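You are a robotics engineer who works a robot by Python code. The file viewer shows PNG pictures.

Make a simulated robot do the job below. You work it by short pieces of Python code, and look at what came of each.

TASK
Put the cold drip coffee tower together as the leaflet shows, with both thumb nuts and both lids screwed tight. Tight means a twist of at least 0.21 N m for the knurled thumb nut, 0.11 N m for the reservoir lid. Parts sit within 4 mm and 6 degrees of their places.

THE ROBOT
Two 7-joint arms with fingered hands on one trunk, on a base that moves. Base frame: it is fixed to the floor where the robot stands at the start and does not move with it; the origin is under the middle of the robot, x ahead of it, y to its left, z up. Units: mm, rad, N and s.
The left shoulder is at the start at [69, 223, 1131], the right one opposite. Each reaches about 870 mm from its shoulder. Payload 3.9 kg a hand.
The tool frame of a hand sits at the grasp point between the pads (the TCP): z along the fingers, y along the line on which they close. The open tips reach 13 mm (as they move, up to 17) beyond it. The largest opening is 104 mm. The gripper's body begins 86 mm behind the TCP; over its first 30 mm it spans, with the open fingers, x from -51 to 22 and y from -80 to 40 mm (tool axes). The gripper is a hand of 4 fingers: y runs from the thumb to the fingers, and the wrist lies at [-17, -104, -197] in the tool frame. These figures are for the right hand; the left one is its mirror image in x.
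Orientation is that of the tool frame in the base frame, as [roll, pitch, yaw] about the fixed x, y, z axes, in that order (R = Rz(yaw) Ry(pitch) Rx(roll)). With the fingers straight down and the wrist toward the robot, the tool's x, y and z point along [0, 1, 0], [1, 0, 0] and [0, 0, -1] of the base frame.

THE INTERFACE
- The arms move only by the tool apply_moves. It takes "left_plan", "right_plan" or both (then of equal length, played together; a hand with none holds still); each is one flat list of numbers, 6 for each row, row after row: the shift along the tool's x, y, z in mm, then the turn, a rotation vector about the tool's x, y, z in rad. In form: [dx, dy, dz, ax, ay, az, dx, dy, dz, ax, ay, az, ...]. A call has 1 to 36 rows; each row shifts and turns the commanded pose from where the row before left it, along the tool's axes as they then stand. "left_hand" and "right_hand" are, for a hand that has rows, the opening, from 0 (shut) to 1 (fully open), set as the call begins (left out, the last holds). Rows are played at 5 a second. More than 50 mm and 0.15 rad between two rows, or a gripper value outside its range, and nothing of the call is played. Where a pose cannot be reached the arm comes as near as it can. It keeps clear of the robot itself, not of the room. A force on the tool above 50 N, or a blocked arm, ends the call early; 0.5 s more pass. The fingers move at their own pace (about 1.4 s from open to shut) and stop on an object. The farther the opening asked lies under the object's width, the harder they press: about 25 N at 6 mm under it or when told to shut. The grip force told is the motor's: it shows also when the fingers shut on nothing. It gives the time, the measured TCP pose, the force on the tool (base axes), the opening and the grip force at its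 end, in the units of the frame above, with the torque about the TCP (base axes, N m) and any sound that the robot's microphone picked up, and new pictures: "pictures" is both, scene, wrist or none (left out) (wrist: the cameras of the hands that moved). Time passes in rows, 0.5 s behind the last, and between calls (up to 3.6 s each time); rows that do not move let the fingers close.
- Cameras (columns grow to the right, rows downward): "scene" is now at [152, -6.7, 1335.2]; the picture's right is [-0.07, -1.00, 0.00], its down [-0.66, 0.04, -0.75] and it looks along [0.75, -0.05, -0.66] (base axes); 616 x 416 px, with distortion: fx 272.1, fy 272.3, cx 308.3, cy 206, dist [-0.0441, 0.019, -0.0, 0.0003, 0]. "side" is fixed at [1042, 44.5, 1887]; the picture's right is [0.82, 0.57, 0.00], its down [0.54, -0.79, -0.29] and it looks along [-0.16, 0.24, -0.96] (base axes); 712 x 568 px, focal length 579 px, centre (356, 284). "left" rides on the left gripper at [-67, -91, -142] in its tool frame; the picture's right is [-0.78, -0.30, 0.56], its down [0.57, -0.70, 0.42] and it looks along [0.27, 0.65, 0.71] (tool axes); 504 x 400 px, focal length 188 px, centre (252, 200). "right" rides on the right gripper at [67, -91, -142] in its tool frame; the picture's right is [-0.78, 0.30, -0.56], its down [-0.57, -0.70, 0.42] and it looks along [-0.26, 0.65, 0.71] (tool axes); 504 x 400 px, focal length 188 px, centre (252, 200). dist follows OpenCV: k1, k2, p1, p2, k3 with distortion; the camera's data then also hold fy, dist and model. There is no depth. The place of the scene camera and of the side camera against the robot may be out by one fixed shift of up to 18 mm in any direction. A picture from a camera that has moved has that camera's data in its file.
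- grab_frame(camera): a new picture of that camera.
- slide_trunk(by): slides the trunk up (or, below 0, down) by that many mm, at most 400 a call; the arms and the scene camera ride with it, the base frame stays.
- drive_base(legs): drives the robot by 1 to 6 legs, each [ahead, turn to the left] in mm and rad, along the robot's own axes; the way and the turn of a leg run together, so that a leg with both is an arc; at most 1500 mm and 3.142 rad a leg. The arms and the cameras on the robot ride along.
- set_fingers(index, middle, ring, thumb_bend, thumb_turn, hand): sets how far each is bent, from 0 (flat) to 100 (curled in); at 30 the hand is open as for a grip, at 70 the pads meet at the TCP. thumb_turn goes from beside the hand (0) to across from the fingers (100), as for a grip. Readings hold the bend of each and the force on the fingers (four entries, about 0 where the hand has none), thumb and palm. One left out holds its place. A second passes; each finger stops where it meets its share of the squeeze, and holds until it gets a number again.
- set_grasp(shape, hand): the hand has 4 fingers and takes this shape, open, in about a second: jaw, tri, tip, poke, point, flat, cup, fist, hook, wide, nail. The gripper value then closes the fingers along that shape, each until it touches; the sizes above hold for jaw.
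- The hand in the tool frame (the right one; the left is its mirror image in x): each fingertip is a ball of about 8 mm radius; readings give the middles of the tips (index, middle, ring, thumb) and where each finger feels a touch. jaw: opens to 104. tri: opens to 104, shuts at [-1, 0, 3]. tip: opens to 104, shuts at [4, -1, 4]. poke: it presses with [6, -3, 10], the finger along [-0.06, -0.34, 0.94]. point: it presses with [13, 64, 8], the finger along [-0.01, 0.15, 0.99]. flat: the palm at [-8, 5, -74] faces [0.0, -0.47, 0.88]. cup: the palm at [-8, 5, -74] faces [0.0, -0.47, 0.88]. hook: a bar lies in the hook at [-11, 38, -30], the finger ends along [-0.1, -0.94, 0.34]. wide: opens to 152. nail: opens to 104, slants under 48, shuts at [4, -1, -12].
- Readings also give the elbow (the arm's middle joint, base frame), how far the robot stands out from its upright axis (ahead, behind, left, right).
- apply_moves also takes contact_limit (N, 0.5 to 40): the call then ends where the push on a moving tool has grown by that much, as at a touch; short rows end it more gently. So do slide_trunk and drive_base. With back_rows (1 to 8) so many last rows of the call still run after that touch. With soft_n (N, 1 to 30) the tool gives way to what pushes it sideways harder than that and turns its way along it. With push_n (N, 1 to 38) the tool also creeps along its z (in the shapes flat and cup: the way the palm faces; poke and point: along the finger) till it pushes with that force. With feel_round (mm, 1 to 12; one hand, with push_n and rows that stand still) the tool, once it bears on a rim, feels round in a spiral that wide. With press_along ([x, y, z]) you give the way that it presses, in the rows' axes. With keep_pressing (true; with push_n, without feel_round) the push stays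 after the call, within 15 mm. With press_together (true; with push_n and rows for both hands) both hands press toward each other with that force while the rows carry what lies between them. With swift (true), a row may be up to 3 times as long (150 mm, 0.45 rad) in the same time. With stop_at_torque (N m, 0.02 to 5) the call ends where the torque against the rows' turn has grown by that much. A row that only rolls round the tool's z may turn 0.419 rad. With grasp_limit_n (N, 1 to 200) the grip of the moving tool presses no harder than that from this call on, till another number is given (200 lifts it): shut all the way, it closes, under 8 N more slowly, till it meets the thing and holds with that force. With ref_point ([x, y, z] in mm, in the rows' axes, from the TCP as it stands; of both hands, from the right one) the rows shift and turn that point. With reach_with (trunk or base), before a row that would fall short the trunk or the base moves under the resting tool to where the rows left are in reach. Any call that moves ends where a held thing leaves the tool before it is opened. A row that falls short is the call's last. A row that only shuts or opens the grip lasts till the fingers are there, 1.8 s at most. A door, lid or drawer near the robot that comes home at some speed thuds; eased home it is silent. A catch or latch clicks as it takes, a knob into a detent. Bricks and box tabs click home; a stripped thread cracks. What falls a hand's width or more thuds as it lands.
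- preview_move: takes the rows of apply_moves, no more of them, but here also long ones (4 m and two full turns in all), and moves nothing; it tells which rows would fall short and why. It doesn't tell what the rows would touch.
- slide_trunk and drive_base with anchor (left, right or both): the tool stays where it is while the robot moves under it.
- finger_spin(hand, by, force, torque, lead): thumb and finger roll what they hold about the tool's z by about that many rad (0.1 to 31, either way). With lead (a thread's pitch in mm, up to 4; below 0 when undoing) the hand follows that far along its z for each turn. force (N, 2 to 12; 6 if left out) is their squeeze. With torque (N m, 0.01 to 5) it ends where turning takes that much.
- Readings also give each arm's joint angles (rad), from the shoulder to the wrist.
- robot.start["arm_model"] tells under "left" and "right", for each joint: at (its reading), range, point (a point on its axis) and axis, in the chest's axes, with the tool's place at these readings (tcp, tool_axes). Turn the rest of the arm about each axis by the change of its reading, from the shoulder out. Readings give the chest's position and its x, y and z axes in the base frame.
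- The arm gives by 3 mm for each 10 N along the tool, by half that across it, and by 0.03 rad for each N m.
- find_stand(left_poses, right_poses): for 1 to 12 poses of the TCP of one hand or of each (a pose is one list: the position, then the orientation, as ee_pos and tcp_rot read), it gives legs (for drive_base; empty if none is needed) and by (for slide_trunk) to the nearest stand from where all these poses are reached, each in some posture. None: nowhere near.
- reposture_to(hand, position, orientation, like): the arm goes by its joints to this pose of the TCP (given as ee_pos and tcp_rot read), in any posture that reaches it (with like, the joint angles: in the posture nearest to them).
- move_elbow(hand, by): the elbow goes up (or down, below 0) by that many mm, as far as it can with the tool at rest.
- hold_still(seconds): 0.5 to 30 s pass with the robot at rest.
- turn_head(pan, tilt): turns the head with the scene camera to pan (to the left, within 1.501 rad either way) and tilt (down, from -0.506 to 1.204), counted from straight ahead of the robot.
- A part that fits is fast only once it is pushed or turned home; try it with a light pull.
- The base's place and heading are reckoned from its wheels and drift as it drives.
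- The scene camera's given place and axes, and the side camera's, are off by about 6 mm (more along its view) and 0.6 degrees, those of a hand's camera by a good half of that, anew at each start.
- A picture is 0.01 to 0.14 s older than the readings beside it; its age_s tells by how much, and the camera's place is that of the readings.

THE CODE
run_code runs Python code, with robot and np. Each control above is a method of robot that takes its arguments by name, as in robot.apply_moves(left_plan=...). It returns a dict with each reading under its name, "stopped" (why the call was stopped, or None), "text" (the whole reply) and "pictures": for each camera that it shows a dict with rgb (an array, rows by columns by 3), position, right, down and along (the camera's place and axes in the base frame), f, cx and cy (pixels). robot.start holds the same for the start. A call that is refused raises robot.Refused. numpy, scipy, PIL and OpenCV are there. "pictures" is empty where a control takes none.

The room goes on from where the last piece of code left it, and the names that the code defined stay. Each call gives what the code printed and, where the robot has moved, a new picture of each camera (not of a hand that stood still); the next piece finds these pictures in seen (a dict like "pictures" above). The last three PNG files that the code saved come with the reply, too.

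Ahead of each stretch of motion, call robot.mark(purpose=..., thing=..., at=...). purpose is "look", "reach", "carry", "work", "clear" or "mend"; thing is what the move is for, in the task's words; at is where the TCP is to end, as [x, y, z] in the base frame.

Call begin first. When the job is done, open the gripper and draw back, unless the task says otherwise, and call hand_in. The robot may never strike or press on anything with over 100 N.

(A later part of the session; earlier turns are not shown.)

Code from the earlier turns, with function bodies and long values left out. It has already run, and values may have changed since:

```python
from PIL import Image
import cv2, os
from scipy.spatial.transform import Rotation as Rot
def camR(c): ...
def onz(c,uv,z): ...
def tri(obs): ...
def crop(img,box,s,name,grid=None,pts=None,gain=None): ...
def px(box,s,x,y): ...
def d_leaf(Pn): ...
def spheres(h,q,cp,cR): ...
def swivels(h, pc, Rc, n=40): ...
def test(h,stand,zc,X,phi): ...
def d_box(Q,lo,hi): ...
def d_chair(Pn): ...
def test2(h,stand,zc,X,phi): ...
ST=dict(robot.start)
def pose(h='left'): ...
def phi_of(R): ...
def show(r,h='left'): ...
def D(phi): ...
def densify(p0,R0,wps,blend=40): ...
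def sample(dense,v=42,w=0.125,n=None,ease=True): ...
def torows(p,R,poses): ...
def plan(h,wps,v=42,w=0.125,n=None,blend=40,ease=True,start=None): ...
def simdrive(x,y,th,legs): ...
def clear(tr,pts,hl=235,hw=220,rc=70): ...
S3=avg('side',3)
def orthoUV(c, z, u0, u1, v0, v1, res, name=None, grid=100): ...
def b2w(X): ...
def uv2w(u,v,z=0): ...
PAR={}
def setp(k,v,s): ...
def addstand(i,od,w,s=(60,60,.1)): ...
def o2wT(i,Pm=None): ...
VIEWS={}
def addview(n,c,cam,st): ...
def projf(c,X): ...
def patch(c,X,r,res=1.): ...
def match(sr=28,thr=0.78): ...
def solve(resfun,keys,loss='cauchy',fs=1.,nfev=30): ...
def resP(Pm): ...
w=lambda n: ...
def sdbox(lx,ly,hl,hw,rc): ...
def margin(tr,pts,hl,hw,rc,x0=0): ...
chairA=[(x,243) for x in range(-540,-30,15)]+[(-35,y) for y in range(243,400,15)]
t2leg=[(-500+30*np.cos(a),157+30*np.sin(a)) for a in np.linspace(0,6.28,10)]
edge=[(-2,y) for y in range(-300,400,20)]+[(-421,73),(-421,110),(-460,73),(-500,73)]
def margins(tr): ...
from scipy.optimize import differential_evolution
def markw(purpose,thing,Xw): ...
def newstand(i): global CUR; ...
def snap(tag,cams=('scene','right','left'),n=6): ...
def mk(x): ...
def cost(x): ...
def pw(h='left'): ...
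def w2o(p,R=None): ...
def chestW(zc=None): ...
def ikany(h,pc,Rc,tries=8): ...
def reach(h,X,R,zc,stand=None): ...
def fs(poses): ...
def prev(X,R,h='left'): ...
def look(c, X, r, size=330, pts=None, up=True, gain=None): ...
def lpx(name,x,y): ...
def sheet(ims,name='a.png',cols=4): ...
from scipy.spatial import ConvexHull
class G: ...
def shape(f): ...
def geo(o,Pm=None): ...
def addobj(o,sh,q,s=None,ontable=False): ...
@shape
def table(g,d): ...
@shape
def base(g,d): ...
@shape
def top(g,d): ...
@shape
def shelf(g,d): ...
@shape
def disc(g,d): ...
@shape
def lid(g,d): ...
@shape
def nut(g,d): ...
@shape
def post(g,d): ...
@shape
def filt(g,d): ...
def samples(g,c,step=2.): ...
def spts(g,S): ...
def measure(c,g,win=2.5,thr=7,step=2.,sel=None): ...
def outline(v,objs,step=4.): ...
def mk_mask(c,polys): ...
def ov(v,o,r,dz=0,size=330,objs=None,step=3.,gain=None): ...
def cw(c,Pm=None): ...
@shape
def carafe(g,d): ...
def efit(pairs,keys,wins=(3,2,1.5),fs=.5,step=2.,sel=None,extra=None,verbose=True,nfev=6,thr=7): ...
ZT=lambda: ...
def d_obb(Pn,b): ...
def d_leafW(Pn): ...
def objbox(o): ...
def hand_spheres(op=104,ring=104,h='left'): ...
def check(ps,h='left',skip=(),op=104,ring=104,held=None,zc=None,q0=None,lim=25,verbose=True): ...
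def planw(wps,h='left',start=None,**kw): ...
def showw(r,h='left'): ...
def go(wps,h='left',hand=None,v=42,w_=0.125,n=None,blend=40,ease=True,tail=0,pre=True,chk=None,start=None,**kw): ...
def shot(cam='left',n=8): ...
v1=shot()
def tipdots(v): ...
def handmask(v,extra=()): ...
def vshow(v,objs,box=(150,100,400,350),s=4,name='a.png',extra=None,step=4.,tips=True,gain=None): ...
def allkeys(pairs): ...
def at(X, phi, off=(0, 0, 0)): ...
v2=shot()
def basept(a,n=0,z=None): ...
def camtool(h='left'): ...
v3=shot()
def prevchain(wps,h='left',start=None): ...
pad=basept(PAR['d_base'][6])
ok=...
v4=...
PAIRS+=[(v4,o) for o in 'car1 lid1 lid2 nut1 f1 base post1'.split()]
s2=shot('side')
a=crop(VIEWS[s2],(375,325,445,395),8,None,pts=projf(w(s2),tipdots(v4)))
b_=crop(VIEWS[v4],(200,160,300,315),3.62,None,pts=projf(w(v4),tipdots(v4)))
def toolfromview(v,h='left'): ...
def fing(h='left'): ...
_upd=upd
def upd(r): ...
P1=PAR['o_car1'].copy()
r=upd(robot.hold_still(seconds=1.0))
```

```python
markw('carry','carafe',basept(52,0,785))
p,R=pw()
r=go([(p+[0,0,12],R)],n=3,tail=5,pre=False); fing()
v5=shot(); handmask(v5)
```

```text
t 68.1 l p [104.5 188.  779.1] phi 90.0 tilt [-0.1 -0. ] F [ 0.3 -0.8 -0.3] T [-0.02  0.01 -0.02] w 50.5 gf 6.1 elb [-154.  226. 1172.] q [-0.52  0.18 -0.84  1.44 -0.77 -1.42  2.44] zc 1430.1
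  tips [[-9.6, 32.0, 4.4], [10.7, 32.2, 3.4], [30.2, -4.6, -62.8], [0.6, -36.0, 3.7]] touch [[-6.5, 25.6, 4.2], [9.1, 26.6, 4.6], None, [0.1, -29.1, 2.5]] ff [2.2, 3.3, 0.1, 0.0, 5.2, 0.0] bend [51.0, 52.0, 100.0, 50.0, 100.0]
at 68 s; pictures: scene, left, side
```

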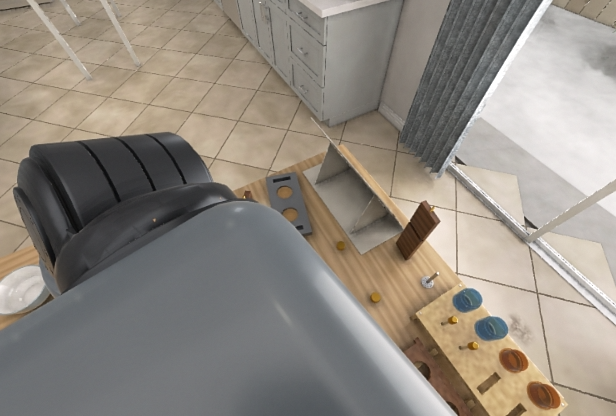

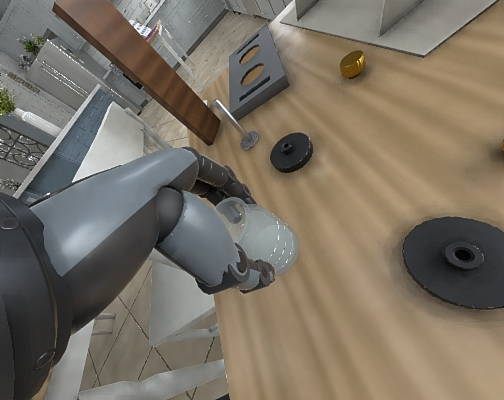

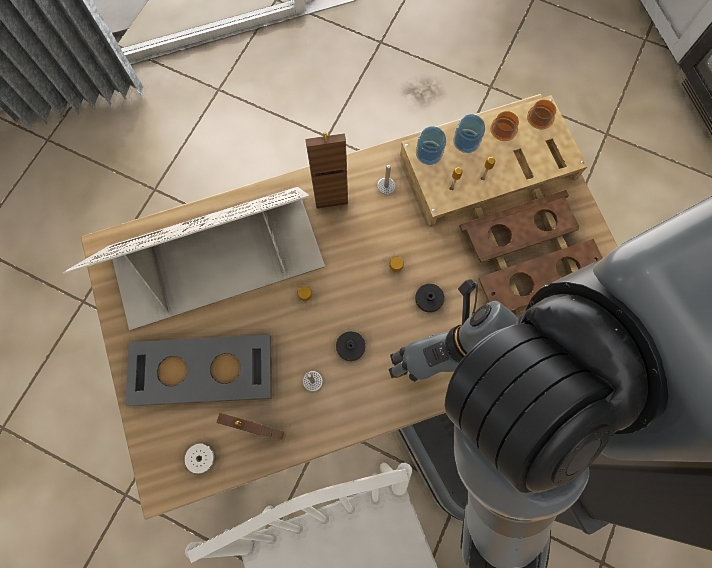

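```python
off=np.array([0.5,-1.5,40]); pad=basept(PAR['d_base'][6]); held=(np.array([[0,-1.5,12.],[0,-1.5,-10]]),np.array([29,29.]))
for ph in (90,100,110):
    hov=at(pad+[0,0,9],ph,off); wps=[((135,212,808),90,30),((240,300,808),ph,70),((245,480,808),ph,60),(hov+[0,-15,8],ph,15),(hov,ph)]
    rows,ps=planw(wps,v=26); check(ps,op=56,ring=0,held=held,skip=('car1','car2'),lim=45)
ph=100; hov=at(pad+[0,0,9],ph,off); wps=[((135,212,808),90,30),((240,300,808),ph,70),((245,480,808),ph,60),(hov+[0,-15,8],ph,15),(hov,ph)]
r=go(wps,v=26,pre=False); fing()
v6=shot(); handmask(v6)
```

```text
rows 22 ikfail [] q [ 0.03  0.62 -0.31  0.9  -0.05 -0.84  1.78] elbow [ -11.  384. 1190.] near {('hand', 'table'): (45, 0), ('held', 'table'): (17, 0), ('held', 'lid1'): (27, 5), ('hand', 'f1'): (38, 8), ('held', 'nut1'): (44, 9), ('held', 'base'): (8, 21), ('hand', 'base'): (36, 21), ('arm', 'post1'): (19, 21)}
rows 22 ikfail [] q [ 0.09  0.56 -0.25  0.83 -0.07 -0.94  1.86] elbow [   9.  374. 1185.] near {('hand', 'table'): (45, 0), ('held', 'table'): (17, 0), ('held', 'lid1'): (27, 5), ('hand', 'f1'): (37, 8), ('held', 'nut1'): (44, 9), ('held', 'base'): (8, 21), ('hand', 'base'): (36, 21), ('arm', 'post1'): (33, 21)}
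rows 22 ikfail [] q [ 0.16  0.52 -0.19  0.74 -0.09 -1.02  1.94] elbow [  33.  366. 1184.] near {('hand', 'table'): (45, 0), ('held', 'table'): (17, 0), ('held', 'lid1'): (27, 5), ('hand', 'f1'): (36, 9), ('held', 'nut1'): (44, 9), ('held', 'base'): (8, 21), ('hand', 'base'): (36, 21)}
t 73.0 l p [246.6 647.1 801.5] phi 100.0 tilt [-0.   0.3] F [ 0.  -1.1 -0.2] T [-0.01  0.01  0.  ] w 50.4 gf 6.8 elb [   7.  379. 1187.] q [ 0.07  0.59 -0.29  0.86 -0.04 -0.95  1.88] zc 1429.9
  tips [[-9.6, 32.0, 4.4], [10.7, 32.2, 3.4], [30.0, -5.2, -64.6], [0.6, -36.0, 3.7]] touch [[-7.5, 25.8, 3.1], [9.3, 26.0, 3.2], None, [1.2, -29.0, 3.5]] ff [3.1, 4.1, 0.1, 0.0, 6.9, 0.0] bend [52.0, 52.0, 100.0, 50.0, 100.0]
at 73 s; pictures: scene, left, side
```

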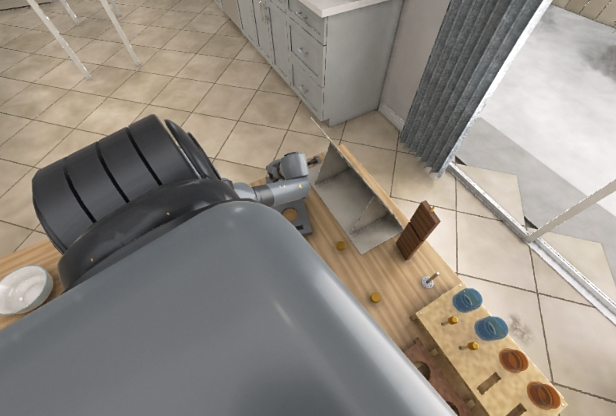

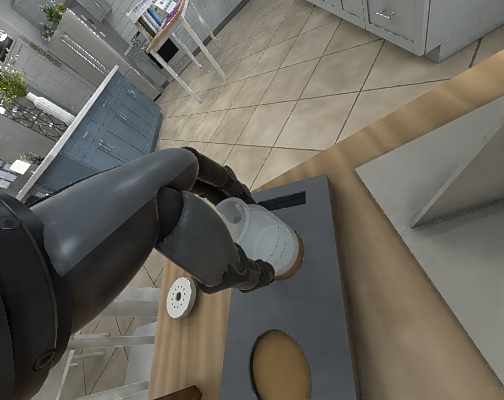

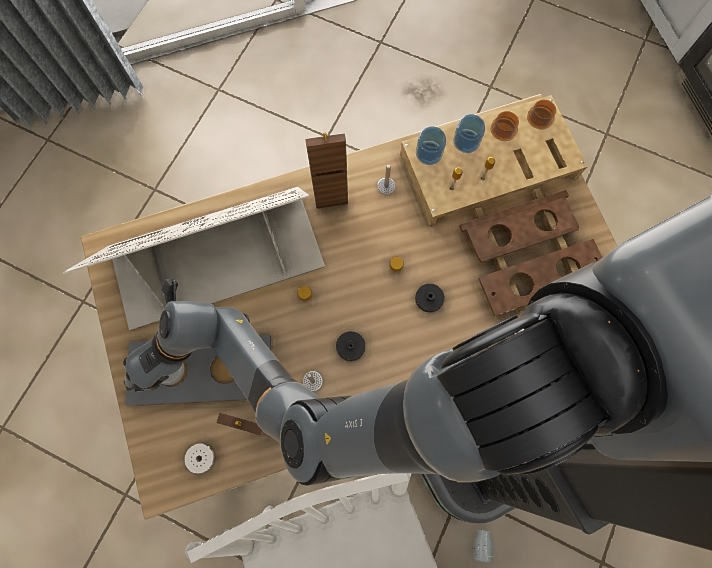

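```python
def notin(v,objs,m=2):
    c=w(v); polys=[]
    for o in objs:
        g=geo(o); p=projf(c,g.X); polys+=[p[ix[ConvexHull(p[ix]).vertices]].astype(np.float32) for ix in g.parts]
    return lambda X,p: np.array([all(cv2.pointPolygonTest(P_,(float(a),float(b)),True)<-m for P_ in polys) for a,b in p],bool)
def locate(v,statics,occ=(),wins=(3,2,1.5)):
    setp('v_'+v,np.zeros(6),[1.5,1.5,1.5,.003,.003,.003])
    sel={o:notin(v,occ) for o in statics} if occ else None
    st=efit([(v,o) for o in statics],['v_'+v],wins=wins,sel=sel,verbose=False,fs=.4); print('  view',v,PAR['v_'+v],{k[1]:x for k,x in st.items()})
p,R=pw(); addobj('car1','carafe',p+R@off,[5,5,1])
locate(v6,['base','disc1'],['car1'])
p,R=toolfromview(v6); addobj('car1','carafe',p+R@off,[5,5,.7]); print(p,PAR['o_car1'])
st=efit([(v6,'car1')],['o_car1'],thr=5); print(st, 'off',R.T@(PAR['o_car1']-p),'to pad',pad-PAR['o_car1'])
_=vshow(v6,['car1','base','disc1'],(150,160,370,400),4.5)
```

```text
view L19 [-1.778  1.11   2.281 -0.001 -0.005 -0.003] {'base': (507, 0.22), 'disc1': (49, 0.14)}
[246.009 647.298 801.485] [245.947 645.805 761.481]
  o_car1 [245.959 646.168 761.635]
{('L19', 'car1'): (45, 0.07)} off [ 0.425 -1.145 39.847] to pad [ -0.266  -1.309 -11.283]
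at 73 s; pictures: a.png
```

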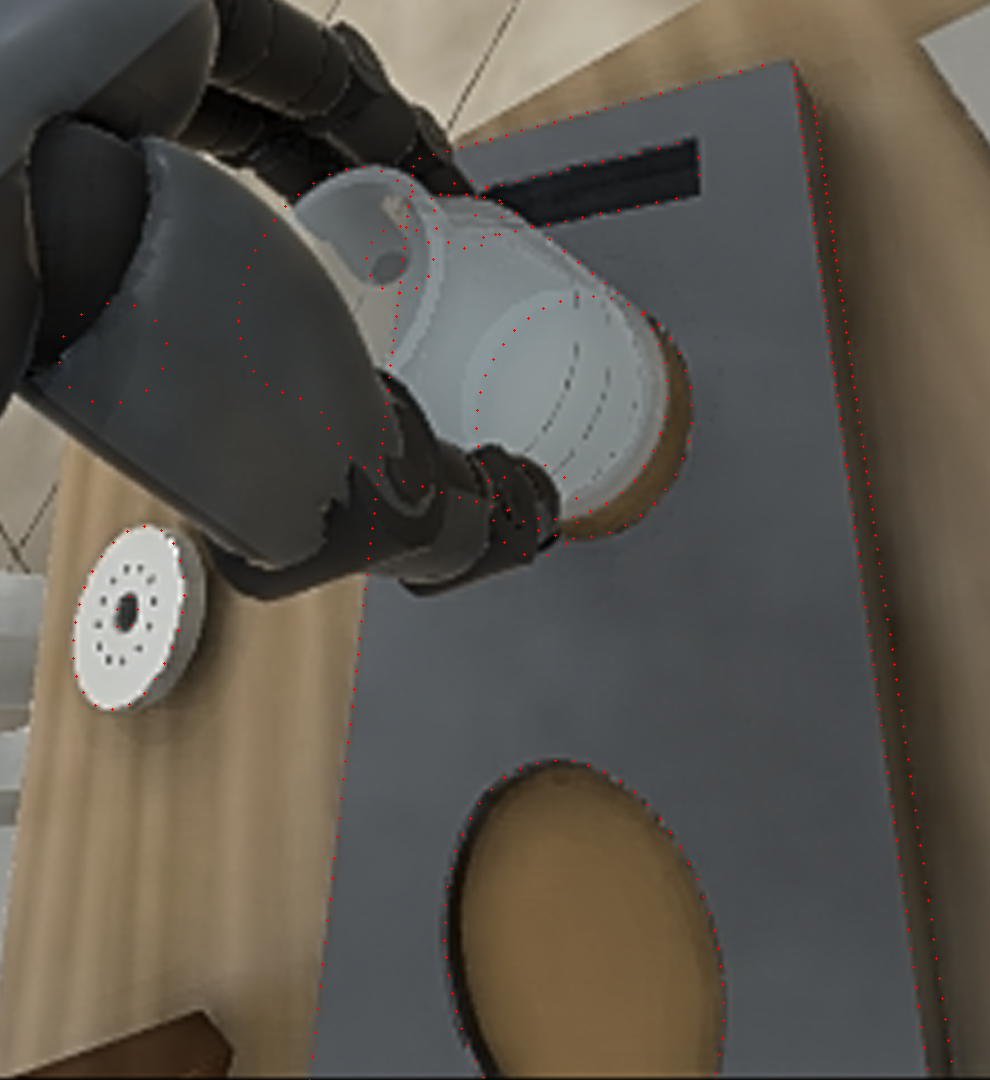

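```python
p,R=toolfromview(v6); d=pad-PAR['o_car1']
r=go([(p+[d[0],d[1],-6],R,2),(p+[d[0],d[1],-21],R)],v=3.5,start=(p,R),pre=False,contact_limit=3,ease=False); fing()
print('bottom above base top',pw()[0][2]-40-basept(0)[2])
v7=shot(); handmask(v7); p,R=toolfromview(v7); PAR['o_car1'][:]=p+R@[.4,-1.1,39.9]
_=vshow(v7,['base'],(190,170,340,320),5,tips=False,step=8)
```

```text
t 75.0 l p [245.6 646.  782.6] phi 100.0 tilt [-0.   0.3] F [-0.4  0.7  0. ] T [-0.01  0.02  0.01] w 49.9 gf 6.0 elb [  22.  373. 1183.] q [ 0.12  0.56 -0.32  0.74 -0.06 -0.89  1.91] zc 1429.9
   > stopped in row 7 (left hand): the force on the tool changed by as much as was asked; the commanded pose now lies on the row's line, as far along as the tool got
  tips [[-9.9, 31.7, 3.4], [10.7, 32.2, 3.4], [30.0, -5.2, -64.6], [0.6, -36.0, 3.7]] touch [[-7.0, 25.4, 3.5], [9.7, 25.8, 4.3], None, [0.1, -29.7, 3.2]] ff [2.8, 3.7, 0.0, 0.0, 6.0, 0.1] bend [52.0, 52.0, 100.0, 51.0, 100.0]
bottom above base top -7.751487837248419
at 75 s; pictures: scene, left, side, a.png
```

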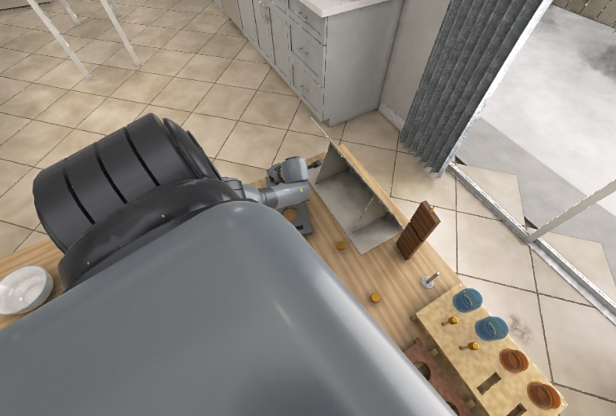

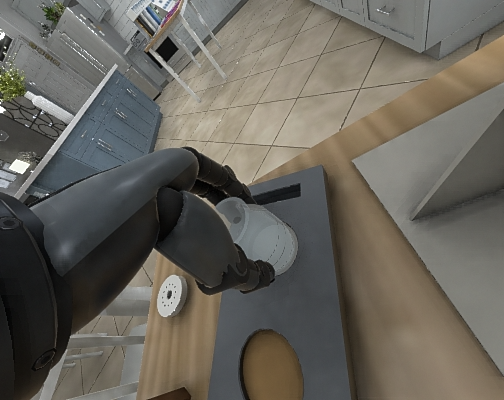

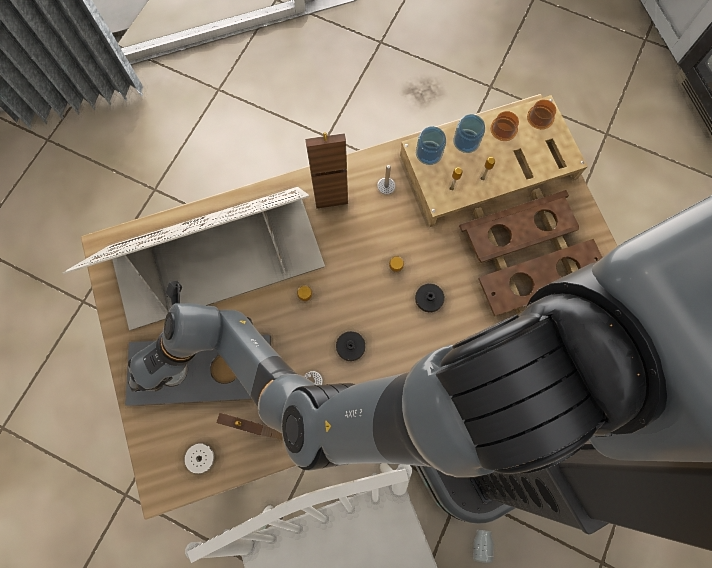

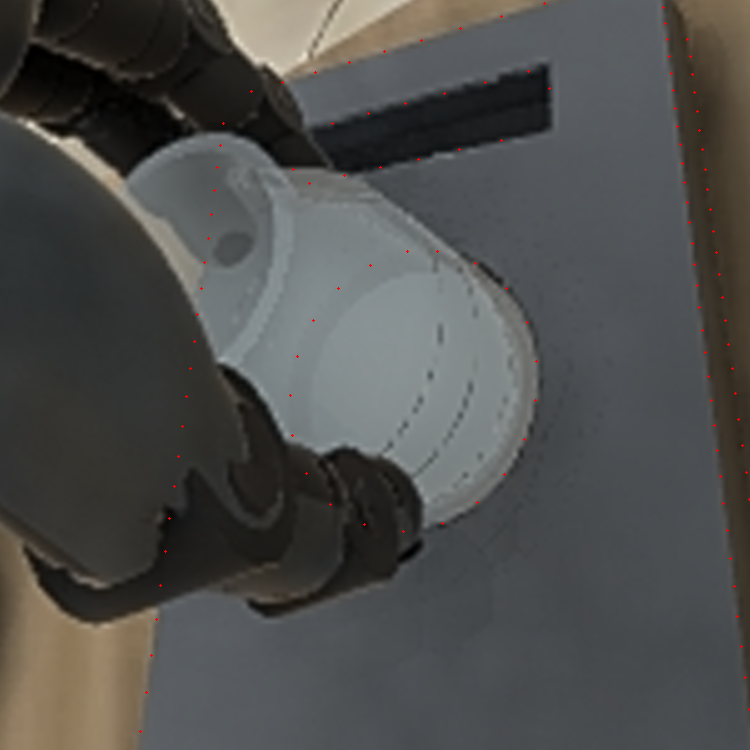

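```python
PAR['o_car1'][:]=np.r_[pad[:2],ZT()+14.5]
p,R=pw()
markw('clear','carafe',(330,300,1100))
r=upd(robot.apply_moves(left_plan=[0.]*6,left_hand=0.78)); fing()
r=go([(p+[0,0,90],R,40),((255,480,960),80,100),((300,300,1080),35)],chk=dict(op=82,ring=0,skip=('car1','car2')))
s3=shot('side'); v8=shot(); handmask(v8)
c=w(s3); B=onz(c,(482.5,557),29); N=onz(c,(483.3,531),29); print(B,N,np.degrees(np.arctan2(*(N-B)[1::-1])))
for n,p_ in {'legfoot1':(76,889),'legfoot2':(106,886),'legfoot3':(66,850),'t2leg':(276,425),'chairfront':(350,400)}.items(): print(n,onz(w('C2'),px((360,200),4.5,*p_),0))
print('rear foot',tri([(w(S3),(385,467)),(w('L4'),(410.5,322)),(w('R1'),(86,126))]))
a=crop(VIEWS[s3],(140,335,210,405),6,None,pts=projf(c,np.vstack(outline(s3,['car1'],5)))); b_=crop(VIEWS[s3],(450,498,520,568),6,None,grid=10)
Image.fromarray(np.hstack([a,b_])).save('a.png')
```

```text
tips [[-10.9, 47.6, 3.9], [11.2, 48.0, 3.9], [29.9, -7.0, -54.3], [-0.3, -50.0, 3.1]] touch None ff [0.1, 0.0, 0.0, 0.0, 0.1, 0.0] bend [39.0, 39.0, 95.0, 39.0, 99.0]
rows 15 ikfail [] q [-0.26  0.83 -0.52  2.43 -0.09 -1.5   1.27] elbow [-100.  413. 1227.] near {}
t 80.1 l p [ 300.   300.3 1081.8] phi 35.1 tilt [-0.1  0. ] F [ 0.1  0.3 -0.7] T [0.01 0.01 0.  ] w 80.1 gf 0.1 elb [ -99.  413. 1226.] q [-0.26  0.83 -0.53  2.44 -0.09 -1.5   1.27] zc 1430.2
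[-418.182   97.191   29.   ] [-353.425   67.667   29.   ] -24.50924254496622
legfoot1 [  59.611 -280.993    0.   ]
legfoot2 [  58.89  -246.436    0.   ]
legfoot3 [  21.04  -283.404    0.   ]
t2leg [-496.375  152.917    0.   ]
chairfront [-529.571  279.65    -0.   ]
rear foot (array([-86.338, 284.497,   8.35 ]), [3.0, 3.2, 0.9])
at 80 s; pictures: scene, left, side, a.png
```

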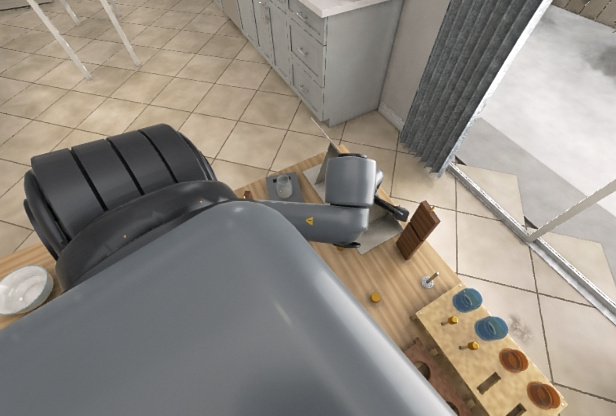

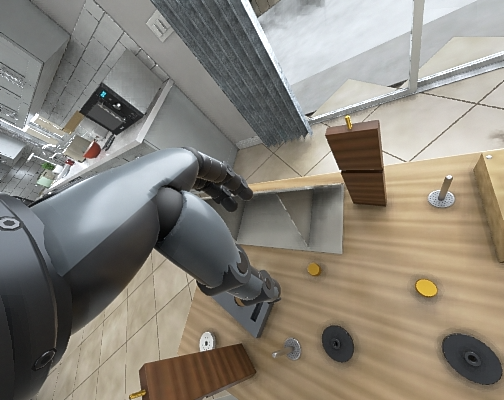

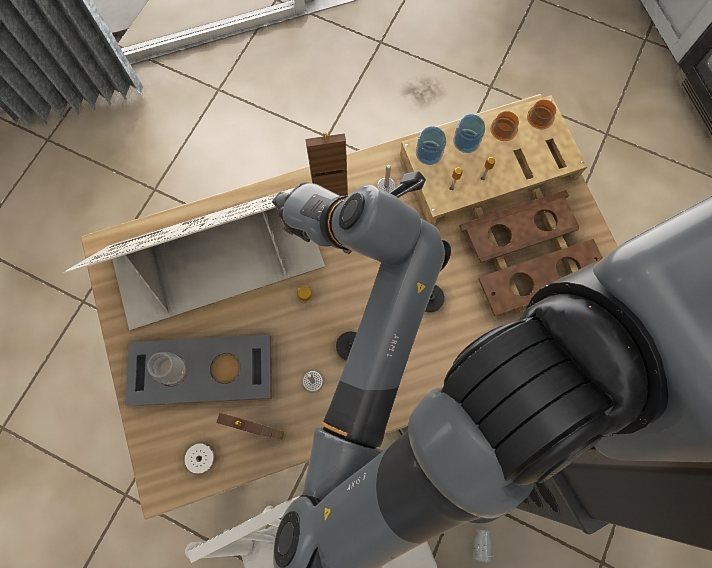

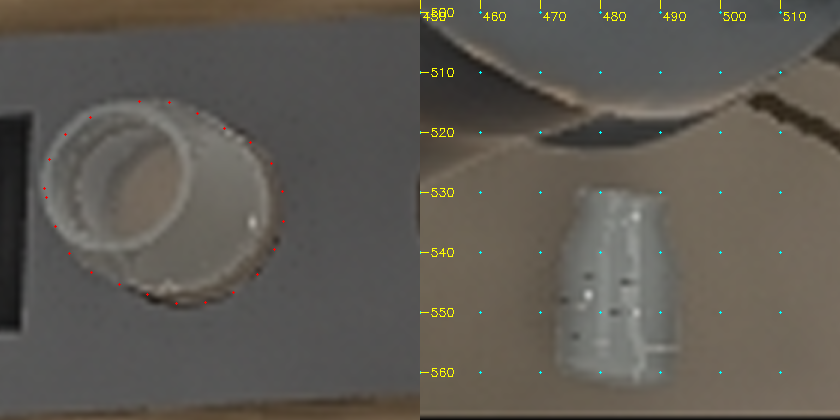

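```python
ax_=np.array([np.cos(np.radians(-24.5)),np.sin(np.radians(-24.5))]); pr_=np.array([-ax_[1],ax_[0]]); Bf=np.array([-420,98.])
carp=[Bf+a*ax_+b*pr_ for a,r_ in((0,29),(27,29),(54,29),(81,22)) for b in(-r_,0,r_)]
chairB=[(-100+22*np.cos(a),286+22*np.sin(a)) for a in np.linspace(0,6.28,12)]+[(x,268) for x in range(-540,-100,15)]
leg=[(14,-238),(40,-238),(66,-238),(14,-265),(14,-291),(66,-291)]
def margins(tr,car=True): return np.array([margin(tr,chairA,235,212,105)+25,margin(tr,chairB,236,213,0),margin(tr,leg,236,213,0),margin(tr,t2leg,236,213,0),margin(tr,edge,88,118,0,-149)]+([margin(tr,carp,235,212,105),margin(tr,carp,236,213,0)+12] if car else []))
s0=PAR['st6'].copy(); print(margins(np.array([s0])).ravel())
def mk(x): return [(x[0],x[1]),(x[2],0),(x[3],x[4])]
def cost(x):
    tr=simdrive(*s0,mk(x)); M=margins(tr); e=tr[-1]
    return -M[:,3:].min()+0.05*np.hypot(e[0]+560,e[1]+380)+30*abs(e[2]-0.785)
s=differential_evolution(cost,[(-150,0),(0.1,.8),(-400,-50),(-500,-100),(-.3,.5)],seed=1,maxiter=80,popsize=12,tol=1e-4,polish=False)
legs=[[float(a),float(b)] for a,b in mk(s.x)]; tr=simdrive(*s0,legs); M=margins(tr); print(legs,M.min(1),tr[30],tr[-1])
def Rtilt(hdir,alpha,floor=True):
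    h=np.array([np.cos(np.radians(hdir)),np.sin(np.radians(hdir)),0]); up=np.array([0,0,1.]); a=np.radians(alpha)
    if floor: z=-np.sin(a)*up-np.cos(a)*h; y=np.cross(up,h)
    else: z=-np.cos(a)*up-np.sin(a)*h; y=np.cross(h,up)
    return np.column_stack([np.cross(y,z),y,z])
for al in (45,55,65):
    print(al,[reach('left',(-384,81,29),Rtilt(-24.5,al),zc,(tr[-1][0],tr[-1][1],np.degrees(tr[-1][2]))) for zc in (560,620,680)])
    for hd in (-104,-120): print('   place',hd,[reach('left',(217,545,783),Rtilt(hd,al,False),zc) for zc in (1300,1430)])
```

```text
[ 60.506  65.917  22.246 147.599  96.031  31.273  38.689]
[[-0.00030061148592608333, 0.4478121374478454], [-399.98530189909013, 0.0], [-225.6420625648124, 0.1804295055573756]] [ 15.328  34.566  13.705 128.466  37.365   3.609  -1.426] [-56.152 -10.921   0.605] [-558.345 -382.534    0.785]
45 [(532, [0.3, 0.4, -1.2, 1.3]), (577, [0.4, 0.2, -1.2, 1.0]), (624, [0.4, 0.0, -1.2, 0.6])]
   place -104 [(518, [0.1, -0.3, 0.6, 1.3]), (622, [0.4, 0.6, -1.3, 0.8])]
   place -120 [(487, [-0.3, 0.2, -0.1, 1.4]), (596, [0.3, 0.7, -1.4, 1.0])]
55 [(504, [0.3, 0.4, -1.1, 1.5]), (548, [0.3, 0.4, -1.1, 1.2]), (595, [0.3, 0.2, -1.2, 0.9])]
   place -104 [(532, [0.3, 0.9, -1.3, 1.5]), (639, None)]
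   place -120 [(500, [0.3, 1.0, -1.4, 1.6]), (613, [0.3, 0.6, -1.6, 0.8])]
65 [(478, [0.2, 0.5, -1.0, 1.6]), (523, [0.2, 0.4, -1.0, 1.4]), (571, [0.2, 0.3, -1.1, 1.1])]
   place -104 [(551, [0.4, 0.9, -1.4, 1.3]), (662, None)]
   place -120 [(521, [0.3, 1.0, -1.5, 1.5]), (636, None)]
at 80 s; pictures: none, as the robot has not moved
```

```python
def mk(x): return [(x[0],x[1]),(x[2],x[3]),(x[4],x[5]),(x[6],x[7])]
def cost(x):
    tr=simdrive(*s0,mk(x))[::2]; M=margins(tr); e=tr[-1]; M[2]-=5; M[6]+=10
    return -M[:,2:].min()+0.03*np.hypot(e[0]+560,e[1]+380)+15*abs(e[2]-0.785)+0.01*abs(x[0])
s=differential_evolution(cost,[(-60,80),(0.,.7),(-150,0),(0,.6),(-400,-50),(-.1,.3),(-500,-100),(-.3,.3)],seed=2,maxiter=150,popsize=12,tol=1e-4,polish=False)
legs=[[float(a),float(b)] for a,b in mk(s.x)]; tr=simdrive(*s0,legs); M=margins(tr); print(np.round(legs,2).tolist(),M.min(1))
for i in range(0,121,15): print(tr[i,:2].round(0),np.degrees(tr[i,2]).round(1),M[:,i].round(0))
```

```text
[[0.61, 0.35], [-61.6, 0.14], [-398.86, 0.0], [-163.72, 0.13]] [ 24.621  23.897  14.327 128.81   49.72    9.301  -2.272]
[-56. -11.] 9.0 [ 61.  66.  22. 148.  96.  31.  39.]
[-56. -11.] 19.0 [ 46.  60.  25. 129.  73.  24.  11.]
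[-56. -11.] 29.1 [ 25.  46.  19. 136.  50.  28.   6.]
[-82. -27.] 33.2 [ 29.  37.  16. 141.  66.  13.   8.]
[-107.  -44.] 37.4 [ 44.  24.  14. 156.  82.  10.  20.]
[-266. -165.] 37.4 [165. 121.  14. 156. 185.   9.  20.]
[-424. -287.] 37.4 [286. 242. 123. 156. 306.  65.  33.]
[-487. -338.] 41.2 [335. 291. 191. 157. 379. 130. 105.]
[-547. -394.] 45.0 [390. 345. 259. 207. 461. 207. 190.]
at 80 s; pictures: none, as the robot has not moved
```

```python
def reloc(v,objs,occ=()):
    i=VIEWS[v]['st']; vs=[v] if isinstance(v,str) else v
    st=efit([(v,o) for o in objs],['st%d'%i,'v_'+v],wins=(6,4,2.5,1.5),verbose=False,fs=.4,sel={o:notin(v,occ) for o in objs} if occ else None); print('stand',i,PAR['st%d'%i][:2],np.degrees(PAR['st%d'%i][2]).round(2),{k[1]:x for k,x in st.items()})
markw('mend','carafe (fetch it from the floor)',(-384,81,29))
r=upd(robot.drive_base(legs=[[0.,0.35],[-62.,0.145]])); showw(r)
newstand(7); print(PAR['st7']); v9=shot(); handmask(v9); reloc(v9,['base','lid1','nut1','f1','car1'])
s4=shot('side'); c=w(s4); x,y,th=PAR['st7']
tr=simdrive(x,y,th,[(-400,0)]); print(margins(tr).min(1)); print(onz(c,(482.5,557),29))
_=crop(VIEWS[s4],(420,468,580,568),5,'a.png',grid=20)
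```

```text
t 82.4 l p [ 292.6  309.2 1081. ] phi 36.7 tilt [-0.1  0. ] F [0.  1.2 0.2] T [-0.02 -0.03 -0.03] w 80.1 gf 0.0 elb [-107.  415. 1228.] q [-0.26  0.83 -0.52  2.44 -0.09 -1.5   1.27] zc 1430.2
   > stopped in leg 1: the robot was blocked (the scanner: something stands in the base's way); the commanded pose is now the measured one
[-58.978 -15.129   0.182]
stand 7 [-58.741 -15.634] 10.4 {'base': (64, 0.09), 'lid1': (55, 0.09), 'nut1': (22, 0.34), 'f1': (37, 0.16)}
[ 63.094  69.778  18.846   6.484  34.597 -99.386 -88.386]
[-418.182   97.191   29.   ]
at 82 s; pictures: scene, right, left, side, a.png
```

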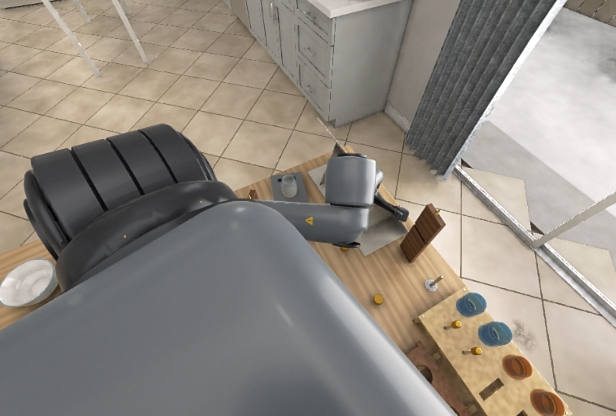

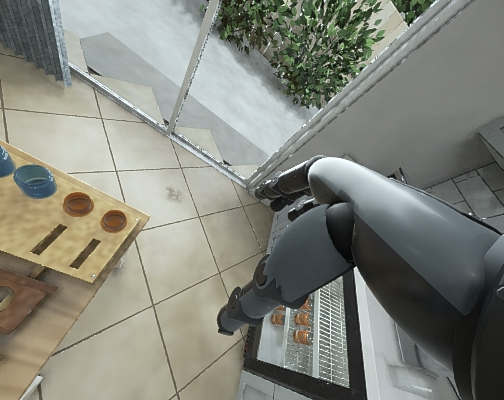

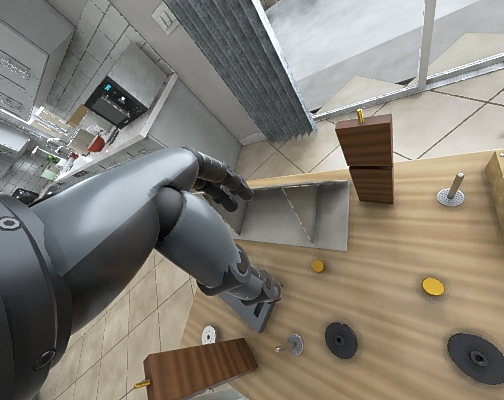

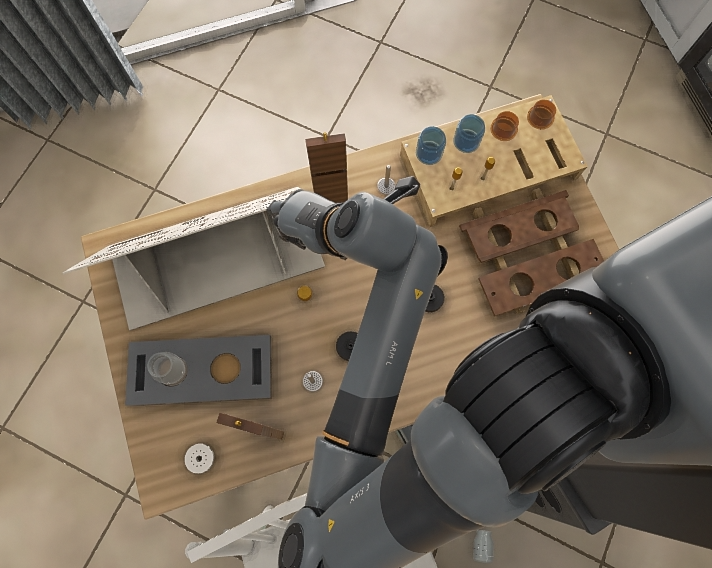

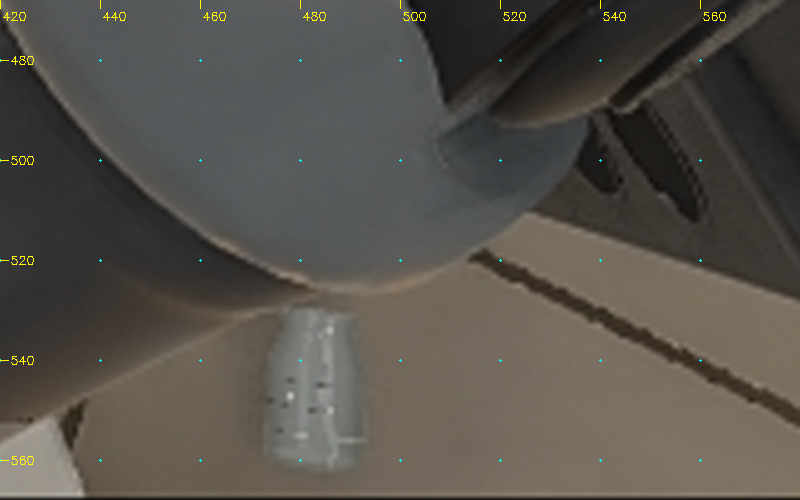

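```python
tr=simdrive(*PAR['st7'],[(-60,0.46)]); M=margins(tr); print(M[:,::6].round(0),tr[-1])
r=upd(robot.drive_base(legs=[[-60.,0.46]])); showw(r)
newstand(8); print(PAR['st8']); v9=shot(); handmask(v9); reloc(v9,['base','lid1','nut1','f1','car1'])
s4=shot('side'); c=w(s4); x,y,th=PAR['st8']
tr=simdrive(x,y,th,[(-400,0)]); print(margins(tr).min(1))
```

```text
[[ 63.  55.  44.  37.  37.  39.]
 [ 70.  66.  59.  49.  35.  18.]
 [ 19.  21.  23.  24.  23.  22.]
 [141. 120. 109. 110. 127. 147.]
 [ 95.  96.  95.  93.  92.  90.]
 [ 28.  13.   4.  -1.  -4.   1.]
 [ 32.   5. -10. -20.  -4.  11.]] [-113.247  -39.427    0.642]
t 85.9 l p [ 250.9  334.2 1081.3] phi 41.5 tilt [-0.1 -0.1] F [-0.4 -0.   0.2] T [-0.06 -0.03  0.03] w 80.1 gf 0.1 elb [-158.  401. 1226.] q [-0.26  0.83 -0.52  2.44 -0.09 -1.5   1.27] zc 1430.4
   > stopped in leg 1: the robot was blocked (base on something outside, behind, 0.03 m up); the commanded pose is now the measured one
[-67.439 -13.311   0.265]
stand 8 [-68.571 -11.952] 15.2 {'base': (73, 0.22), 'lid1': (54, 0.11), 'nut1': (22, 0.37), 'f1': (35, 0.27)}
[ 50.231  61.052  26.789  33.287  56.383 -82.421 -71.421]
at 86 s; pictures: scene, right, left, side
```

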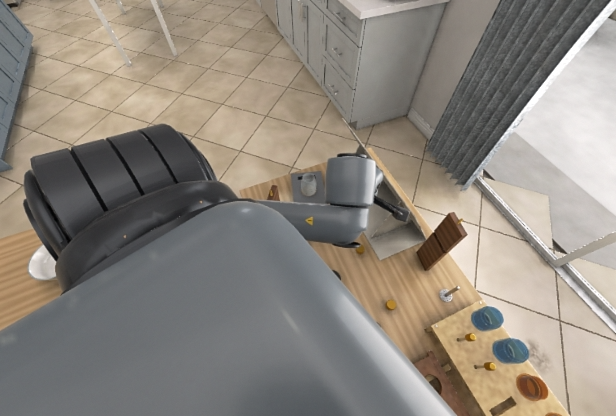

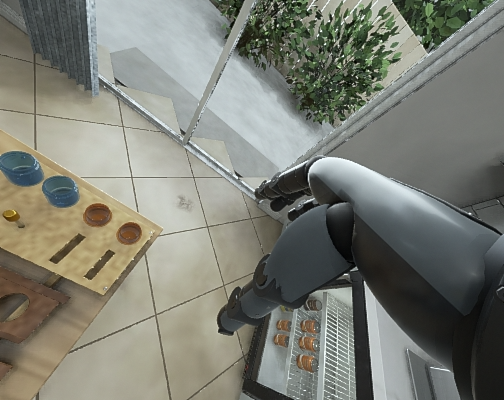

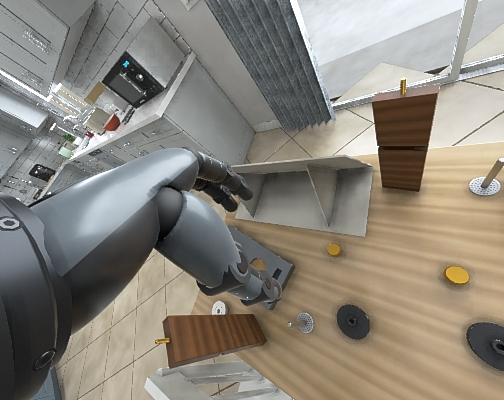

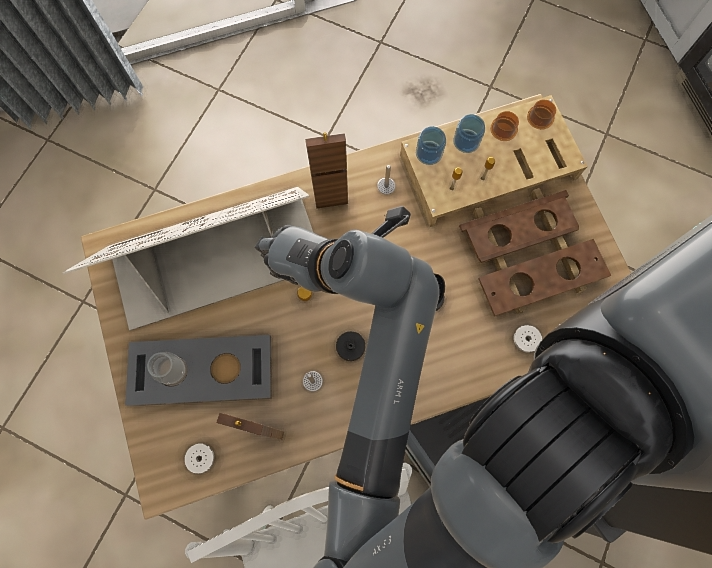

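```python
def simfast(x,y,th,legs,n=10):
    out=[np.array([[x,y,th]])]
    for d,a in legs:
        f=np.arange(1,n+1)/n; a_=a if abs(a)>1e-6 else 1e-6; t_=th+a_*f
        X=x+d/a_*(np.sin(t_)-np.sin(th)); Y=y-d/a_*(np.cos(t_)-np.cos(th)); out.append(np.column_stack([X,Y,t_])); x,y,th=X[-1],Y[-1],t_[-1]
    return np.vstack(out)
chairLeg=[(-97+20*np.cos(a),285+20*np.sin(a)) for a in np.linspace(0,6.28,12)]; stretch=[(x,270) for x in range(-540,-100,15)]
def margins(tr): return np.array([margin(tr,chairLeg,236,213,0),margin(tr,stretch,236,213,0),margin(tr,leg,236,213,0),margin(tr,edge,88,118,0,-149),margin(tr,carp,236,213,0)])
s0=PAR['st8'].copy(); print(margins(np.array([s0,PAR['st4'],PAR['st6'],PAR['st7']])).T)
def mk(x): return [(x[2*i],x[2*i+1]) for i in range(len(x)//2)]
def cost(x):
    tr=simfast(*s0,mk(x)+[(-300,0)]); M=margins(tr)-np.array([20,8,20,15,0])[:,None]
    return -M[:,3:].min()+0.003*np.abs(x[::2]).sum()
for bounds in ([(0,120),(-.2,.5),(-200,0),(-.2,.5),(-200,0),(-.2,.5)],[(0,120),(-.2,.5),(-120,0),(-.3,.5),(0,120),(-.2,.5),(-200,0),(-.2,.5),(-200,0),(-.2,.5)]):
    s=differential_evolution(cost,bounds,seed=2,maxiter=250,popsize=12,tol=1e-4,polish=False)
    legs=mk(s.x); tr=simfast(*s0,legs+[(-300,0)]); M=margins(tr); print(np.round(legs,2).tolist(),M[:,3:].min(1))
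    for i in range(0,len(tr),10): print('   ',tr[i,:2].round(0),np.degrees(tr[i,2]).round(1),M[:,i].round(0))
```

```text
[[ 61.274  68.64   26.789  94.516  -2.067]
 [  6.302  -1.571  66.115 111.918 -45.152]
 [ 66.389  72.102  22.246  96.031  26.689]
 [ 70.194  76.291  18.846  95.467  19.781]]
[[49.09, 0.28], [-2.21, -0.19], [-27.27, 0.22]] [36.599 48.181 16.226 13.968 -3.801]
    [-69. -12.] 15.2 [61. 69. 27. 95. -2.]
    [-24.   7.] 31.1 [43. 54. 16. 14. 11.]
    [-26.   6.] 20.4 [53. 62. 30. 40. 29.]
    [-50.  -6.] 33.1 [37. 48. 16. 34. -4.]
    [-301. -170.] 33.1 [172. 133.  16. 178.  -4.]
[[68.59, 0.12], [-43.57, -0.29], [6.33, 0.5], [-90.86, 0.0], [-7.84, 0.07]] [21.123 33.535 16.638 14.513 -3.273]
    [-69. -12.] 15.2 [61. 69. 27. 95. -2.]
    [-4. 10.] 21.8 [57. 66. 24. 15. 46.]
    [-46.  -0.] 5.0 [56. 61. 29. 94. 47.]
    [-40.   2.] 33.5 [35. 47. 17. 26.  4.]
    [-116.  -48.] 33.5 [35. 46. 17. 99. -3.]
    [-122.  -53.] 37.3 [21. 34. 17. 97.  6.]
    [-361. -235.] 37.3 [272. 192.  58. 252.   6.]
at 86 s; pictures: none, as the robot has not moved
```

```python
tr=simfast(*s0,[(50,0.09)]); print(margins(tr).min(1),tr[-1])
r=upd(robot.drive_base(legs=[[50.,0.09]])); showw(r)
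newstand(9); print(PAR['st9']); v9=shot(); handmask(v9); reloc(v9,['base','lid1','nut1','f1','car1'])
s4=shot('side'); _=crop(VIEWS[s4],(420,468,580,568),5,'a.png',grid=20)
```

```text
[57.594 66.264 25.405 36.141 -2.067] [-20.975   3.31    0.355]
t 87.4 l p [ 268.1  382.8 1080.8] phi 46.7 tilt [-0.3 -0.1] F [-0.1  0.7 -0.8] T [-0.01  0.04  0.02] w 80.1 gf 0.1 elb [-151.  413. 1224.] q [-0.26  0.83 -0.52  2.44 -0.09 -1.5   1.27] zc 1429.8
[-22.785   6.409   0.358]
stand 9 [-24.36    7.053] 20.48 {'base': (170, 0.16), 'lid1': (62, 0.12), 'nut1': (24, 0.3), 'f1': (38, 0.16)}
at 87 s; pictures: scene, right, left, side, a.png
```

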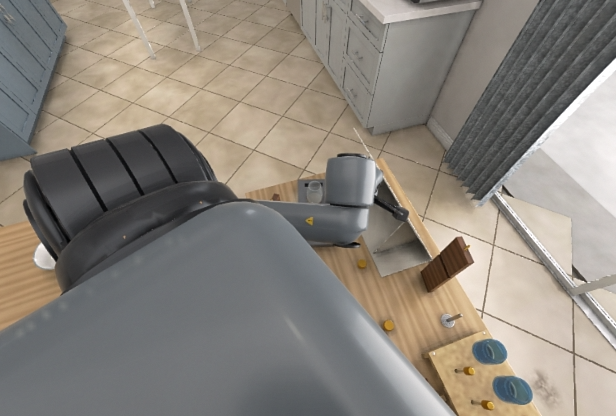

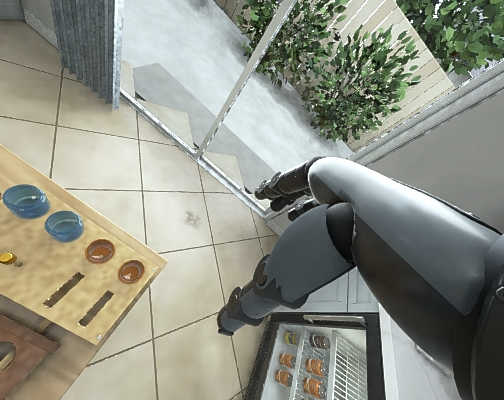

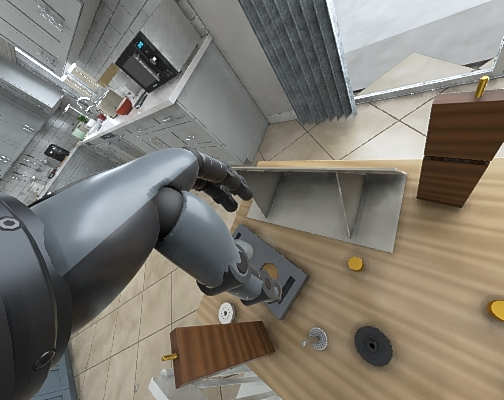

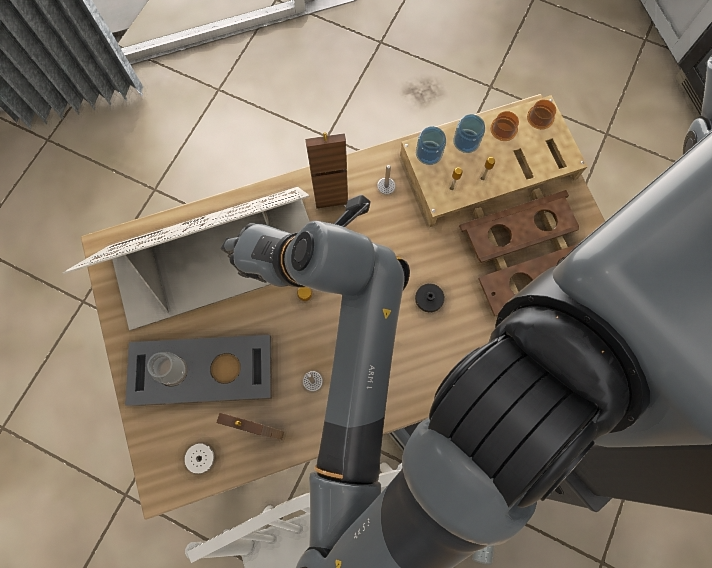

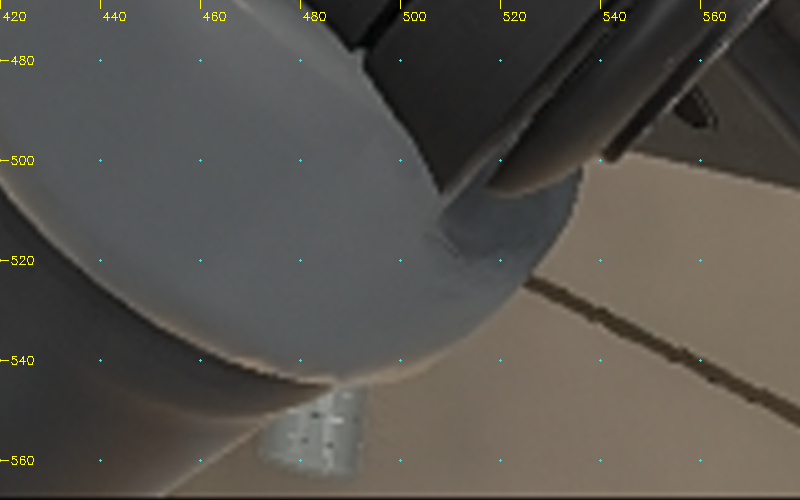

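```python
c=w(s4); print(onz(c,(473,559.5),35),onz(c,(490,563),35), onz(w(s3),(473,559),35),onz(w(s3),(491.5,561.5),35))
ax_=np.array([np.cos(np.radians(-30)),np.sin(np.radians(-30))]); pr_=np.array([-ax_[1],ax_[0]]); Bf=np.array([-422,98.])
carp=[Bf+a*ax_+b*pr_ for a,r_ in((0,29),(27,29),(54,29),(81,22)) for b in(-r_,0,r_)]
s0=PAR['st9'].copy(); print(margins(np.array([s0,PAR['st8']])).T)
from scipy.optimize import minimize
def best(nl,off,tail=-330,trials=25,seed=0):
    rng=np.random.default_rng(seed); res=[]; sc=np.tile([100,0.3],nl)
    for t_ in range(trials):
        x0=np.r_[np.column_stack([rng.uniform(-.9,.4,nl),rng.uniform(-.5,1,nl)]).ravel(),0]
        con=lambda x:((margins(simfast(*s0,mk(x[:-1]*sc)+[(tail,0)],12))-np.array(off)[:,None])[:,1:].ravel()-x[-1]*10)/10
        s=minimize(lambda x:-x[-1]+0.02*(x[:-1]**2).sum(),x0,constraints=dict(type='ineq',fun=con),method='SLSQP',options=dict(maxiter=60))
        if con(s.x).min()>-0.03: res.append((s.fun,s.x))
    res.sort(key=lambda a:a[0]); x=res[0][1]; legs=mk(x[:-1]*sc)+[(tail,0)]; tr=simfast(*s0,legs,30); M=margins(tr); print(np.round(legs,3).tolist(),M.min(1).round(1))
    for i in range(0,len(tr),30): print('   ',tr[i,:2].round(0),np.degrees(tr[i,2]).round(1),M[:,i].round(0))
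    return legs
LG={nl:best(nl,[10,3,10,6,0]) for nl in (2,3,4)}
```

```text
[-414.005  126.919   35.   ] [-438.919   83.462   35.   ] [-412.763  126.409   35.   ] [-436.65    77.753   35.   ]
[[52.841 61.542 29.985 38.521 36.169]
 [61.274 68.64  26.789 94.516  3.551]]
[[-7.201, 0.17], [-16.584, 0.073], [-330.0, 0.0]] [35.9 47.7 12.5 23.8  1.2]
    [-24.   7.] 20.5 [53. 62. 30. 39. 36.]
    [-31.   4.] 30.2 [43. 54. 19. 24.  6.]
    [-45.  -5.] 34.4 [36. 48. 13. 27.  3.]
    [-317. -191.] 34.4 [202. 152.  17. 202.   3.]
[[58.164, -0.225], [-26.084, -0.259], [-43.315, 0.767], [-330.0, 0.0]] [15.7  8.4 15.4 11.4  0.3]
    [-24.   7.] 20.5 [53. 62. 30. 39. 36.]
    [32. 21.] 7.6 [ 46.  52.  41.  11. 126.]
    [ 6. 21.] -7.3 [ 16.   8.  36.  38. 115.]
    [-35.  10.] 36.7 [25. 37. 15. 11. 12.]
    [-300. -187.] 36.7 [193. 145.  15. 202.   5.]
[[30.426, -0.257], [-86.451, 0.089], [72.139, 0.297], [-27.703, 0.157], [-330.0, 0.0]] [23.7 36.1 15.7 11.7  4.8]
    [-24.   7.] 20.5 [53. 62. 30. 39. 36.]
    [ 5. 14.] 5.8 [ 48.  53.  39.  42. 102.]
    [-80.   1.] 10.9 [49. 55. 40. 86.  6.]
    [-13.  25.] 27.9 [36. 47. 32. 12. 30.]
    [-36.  10.] 36.9 [24. 36. 16. 12. 10.]
    [-300. -188.] 36.9 [194. 146.  16. 203.   6.]
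at 87 s; pictures: none, as the robot has not moved
```

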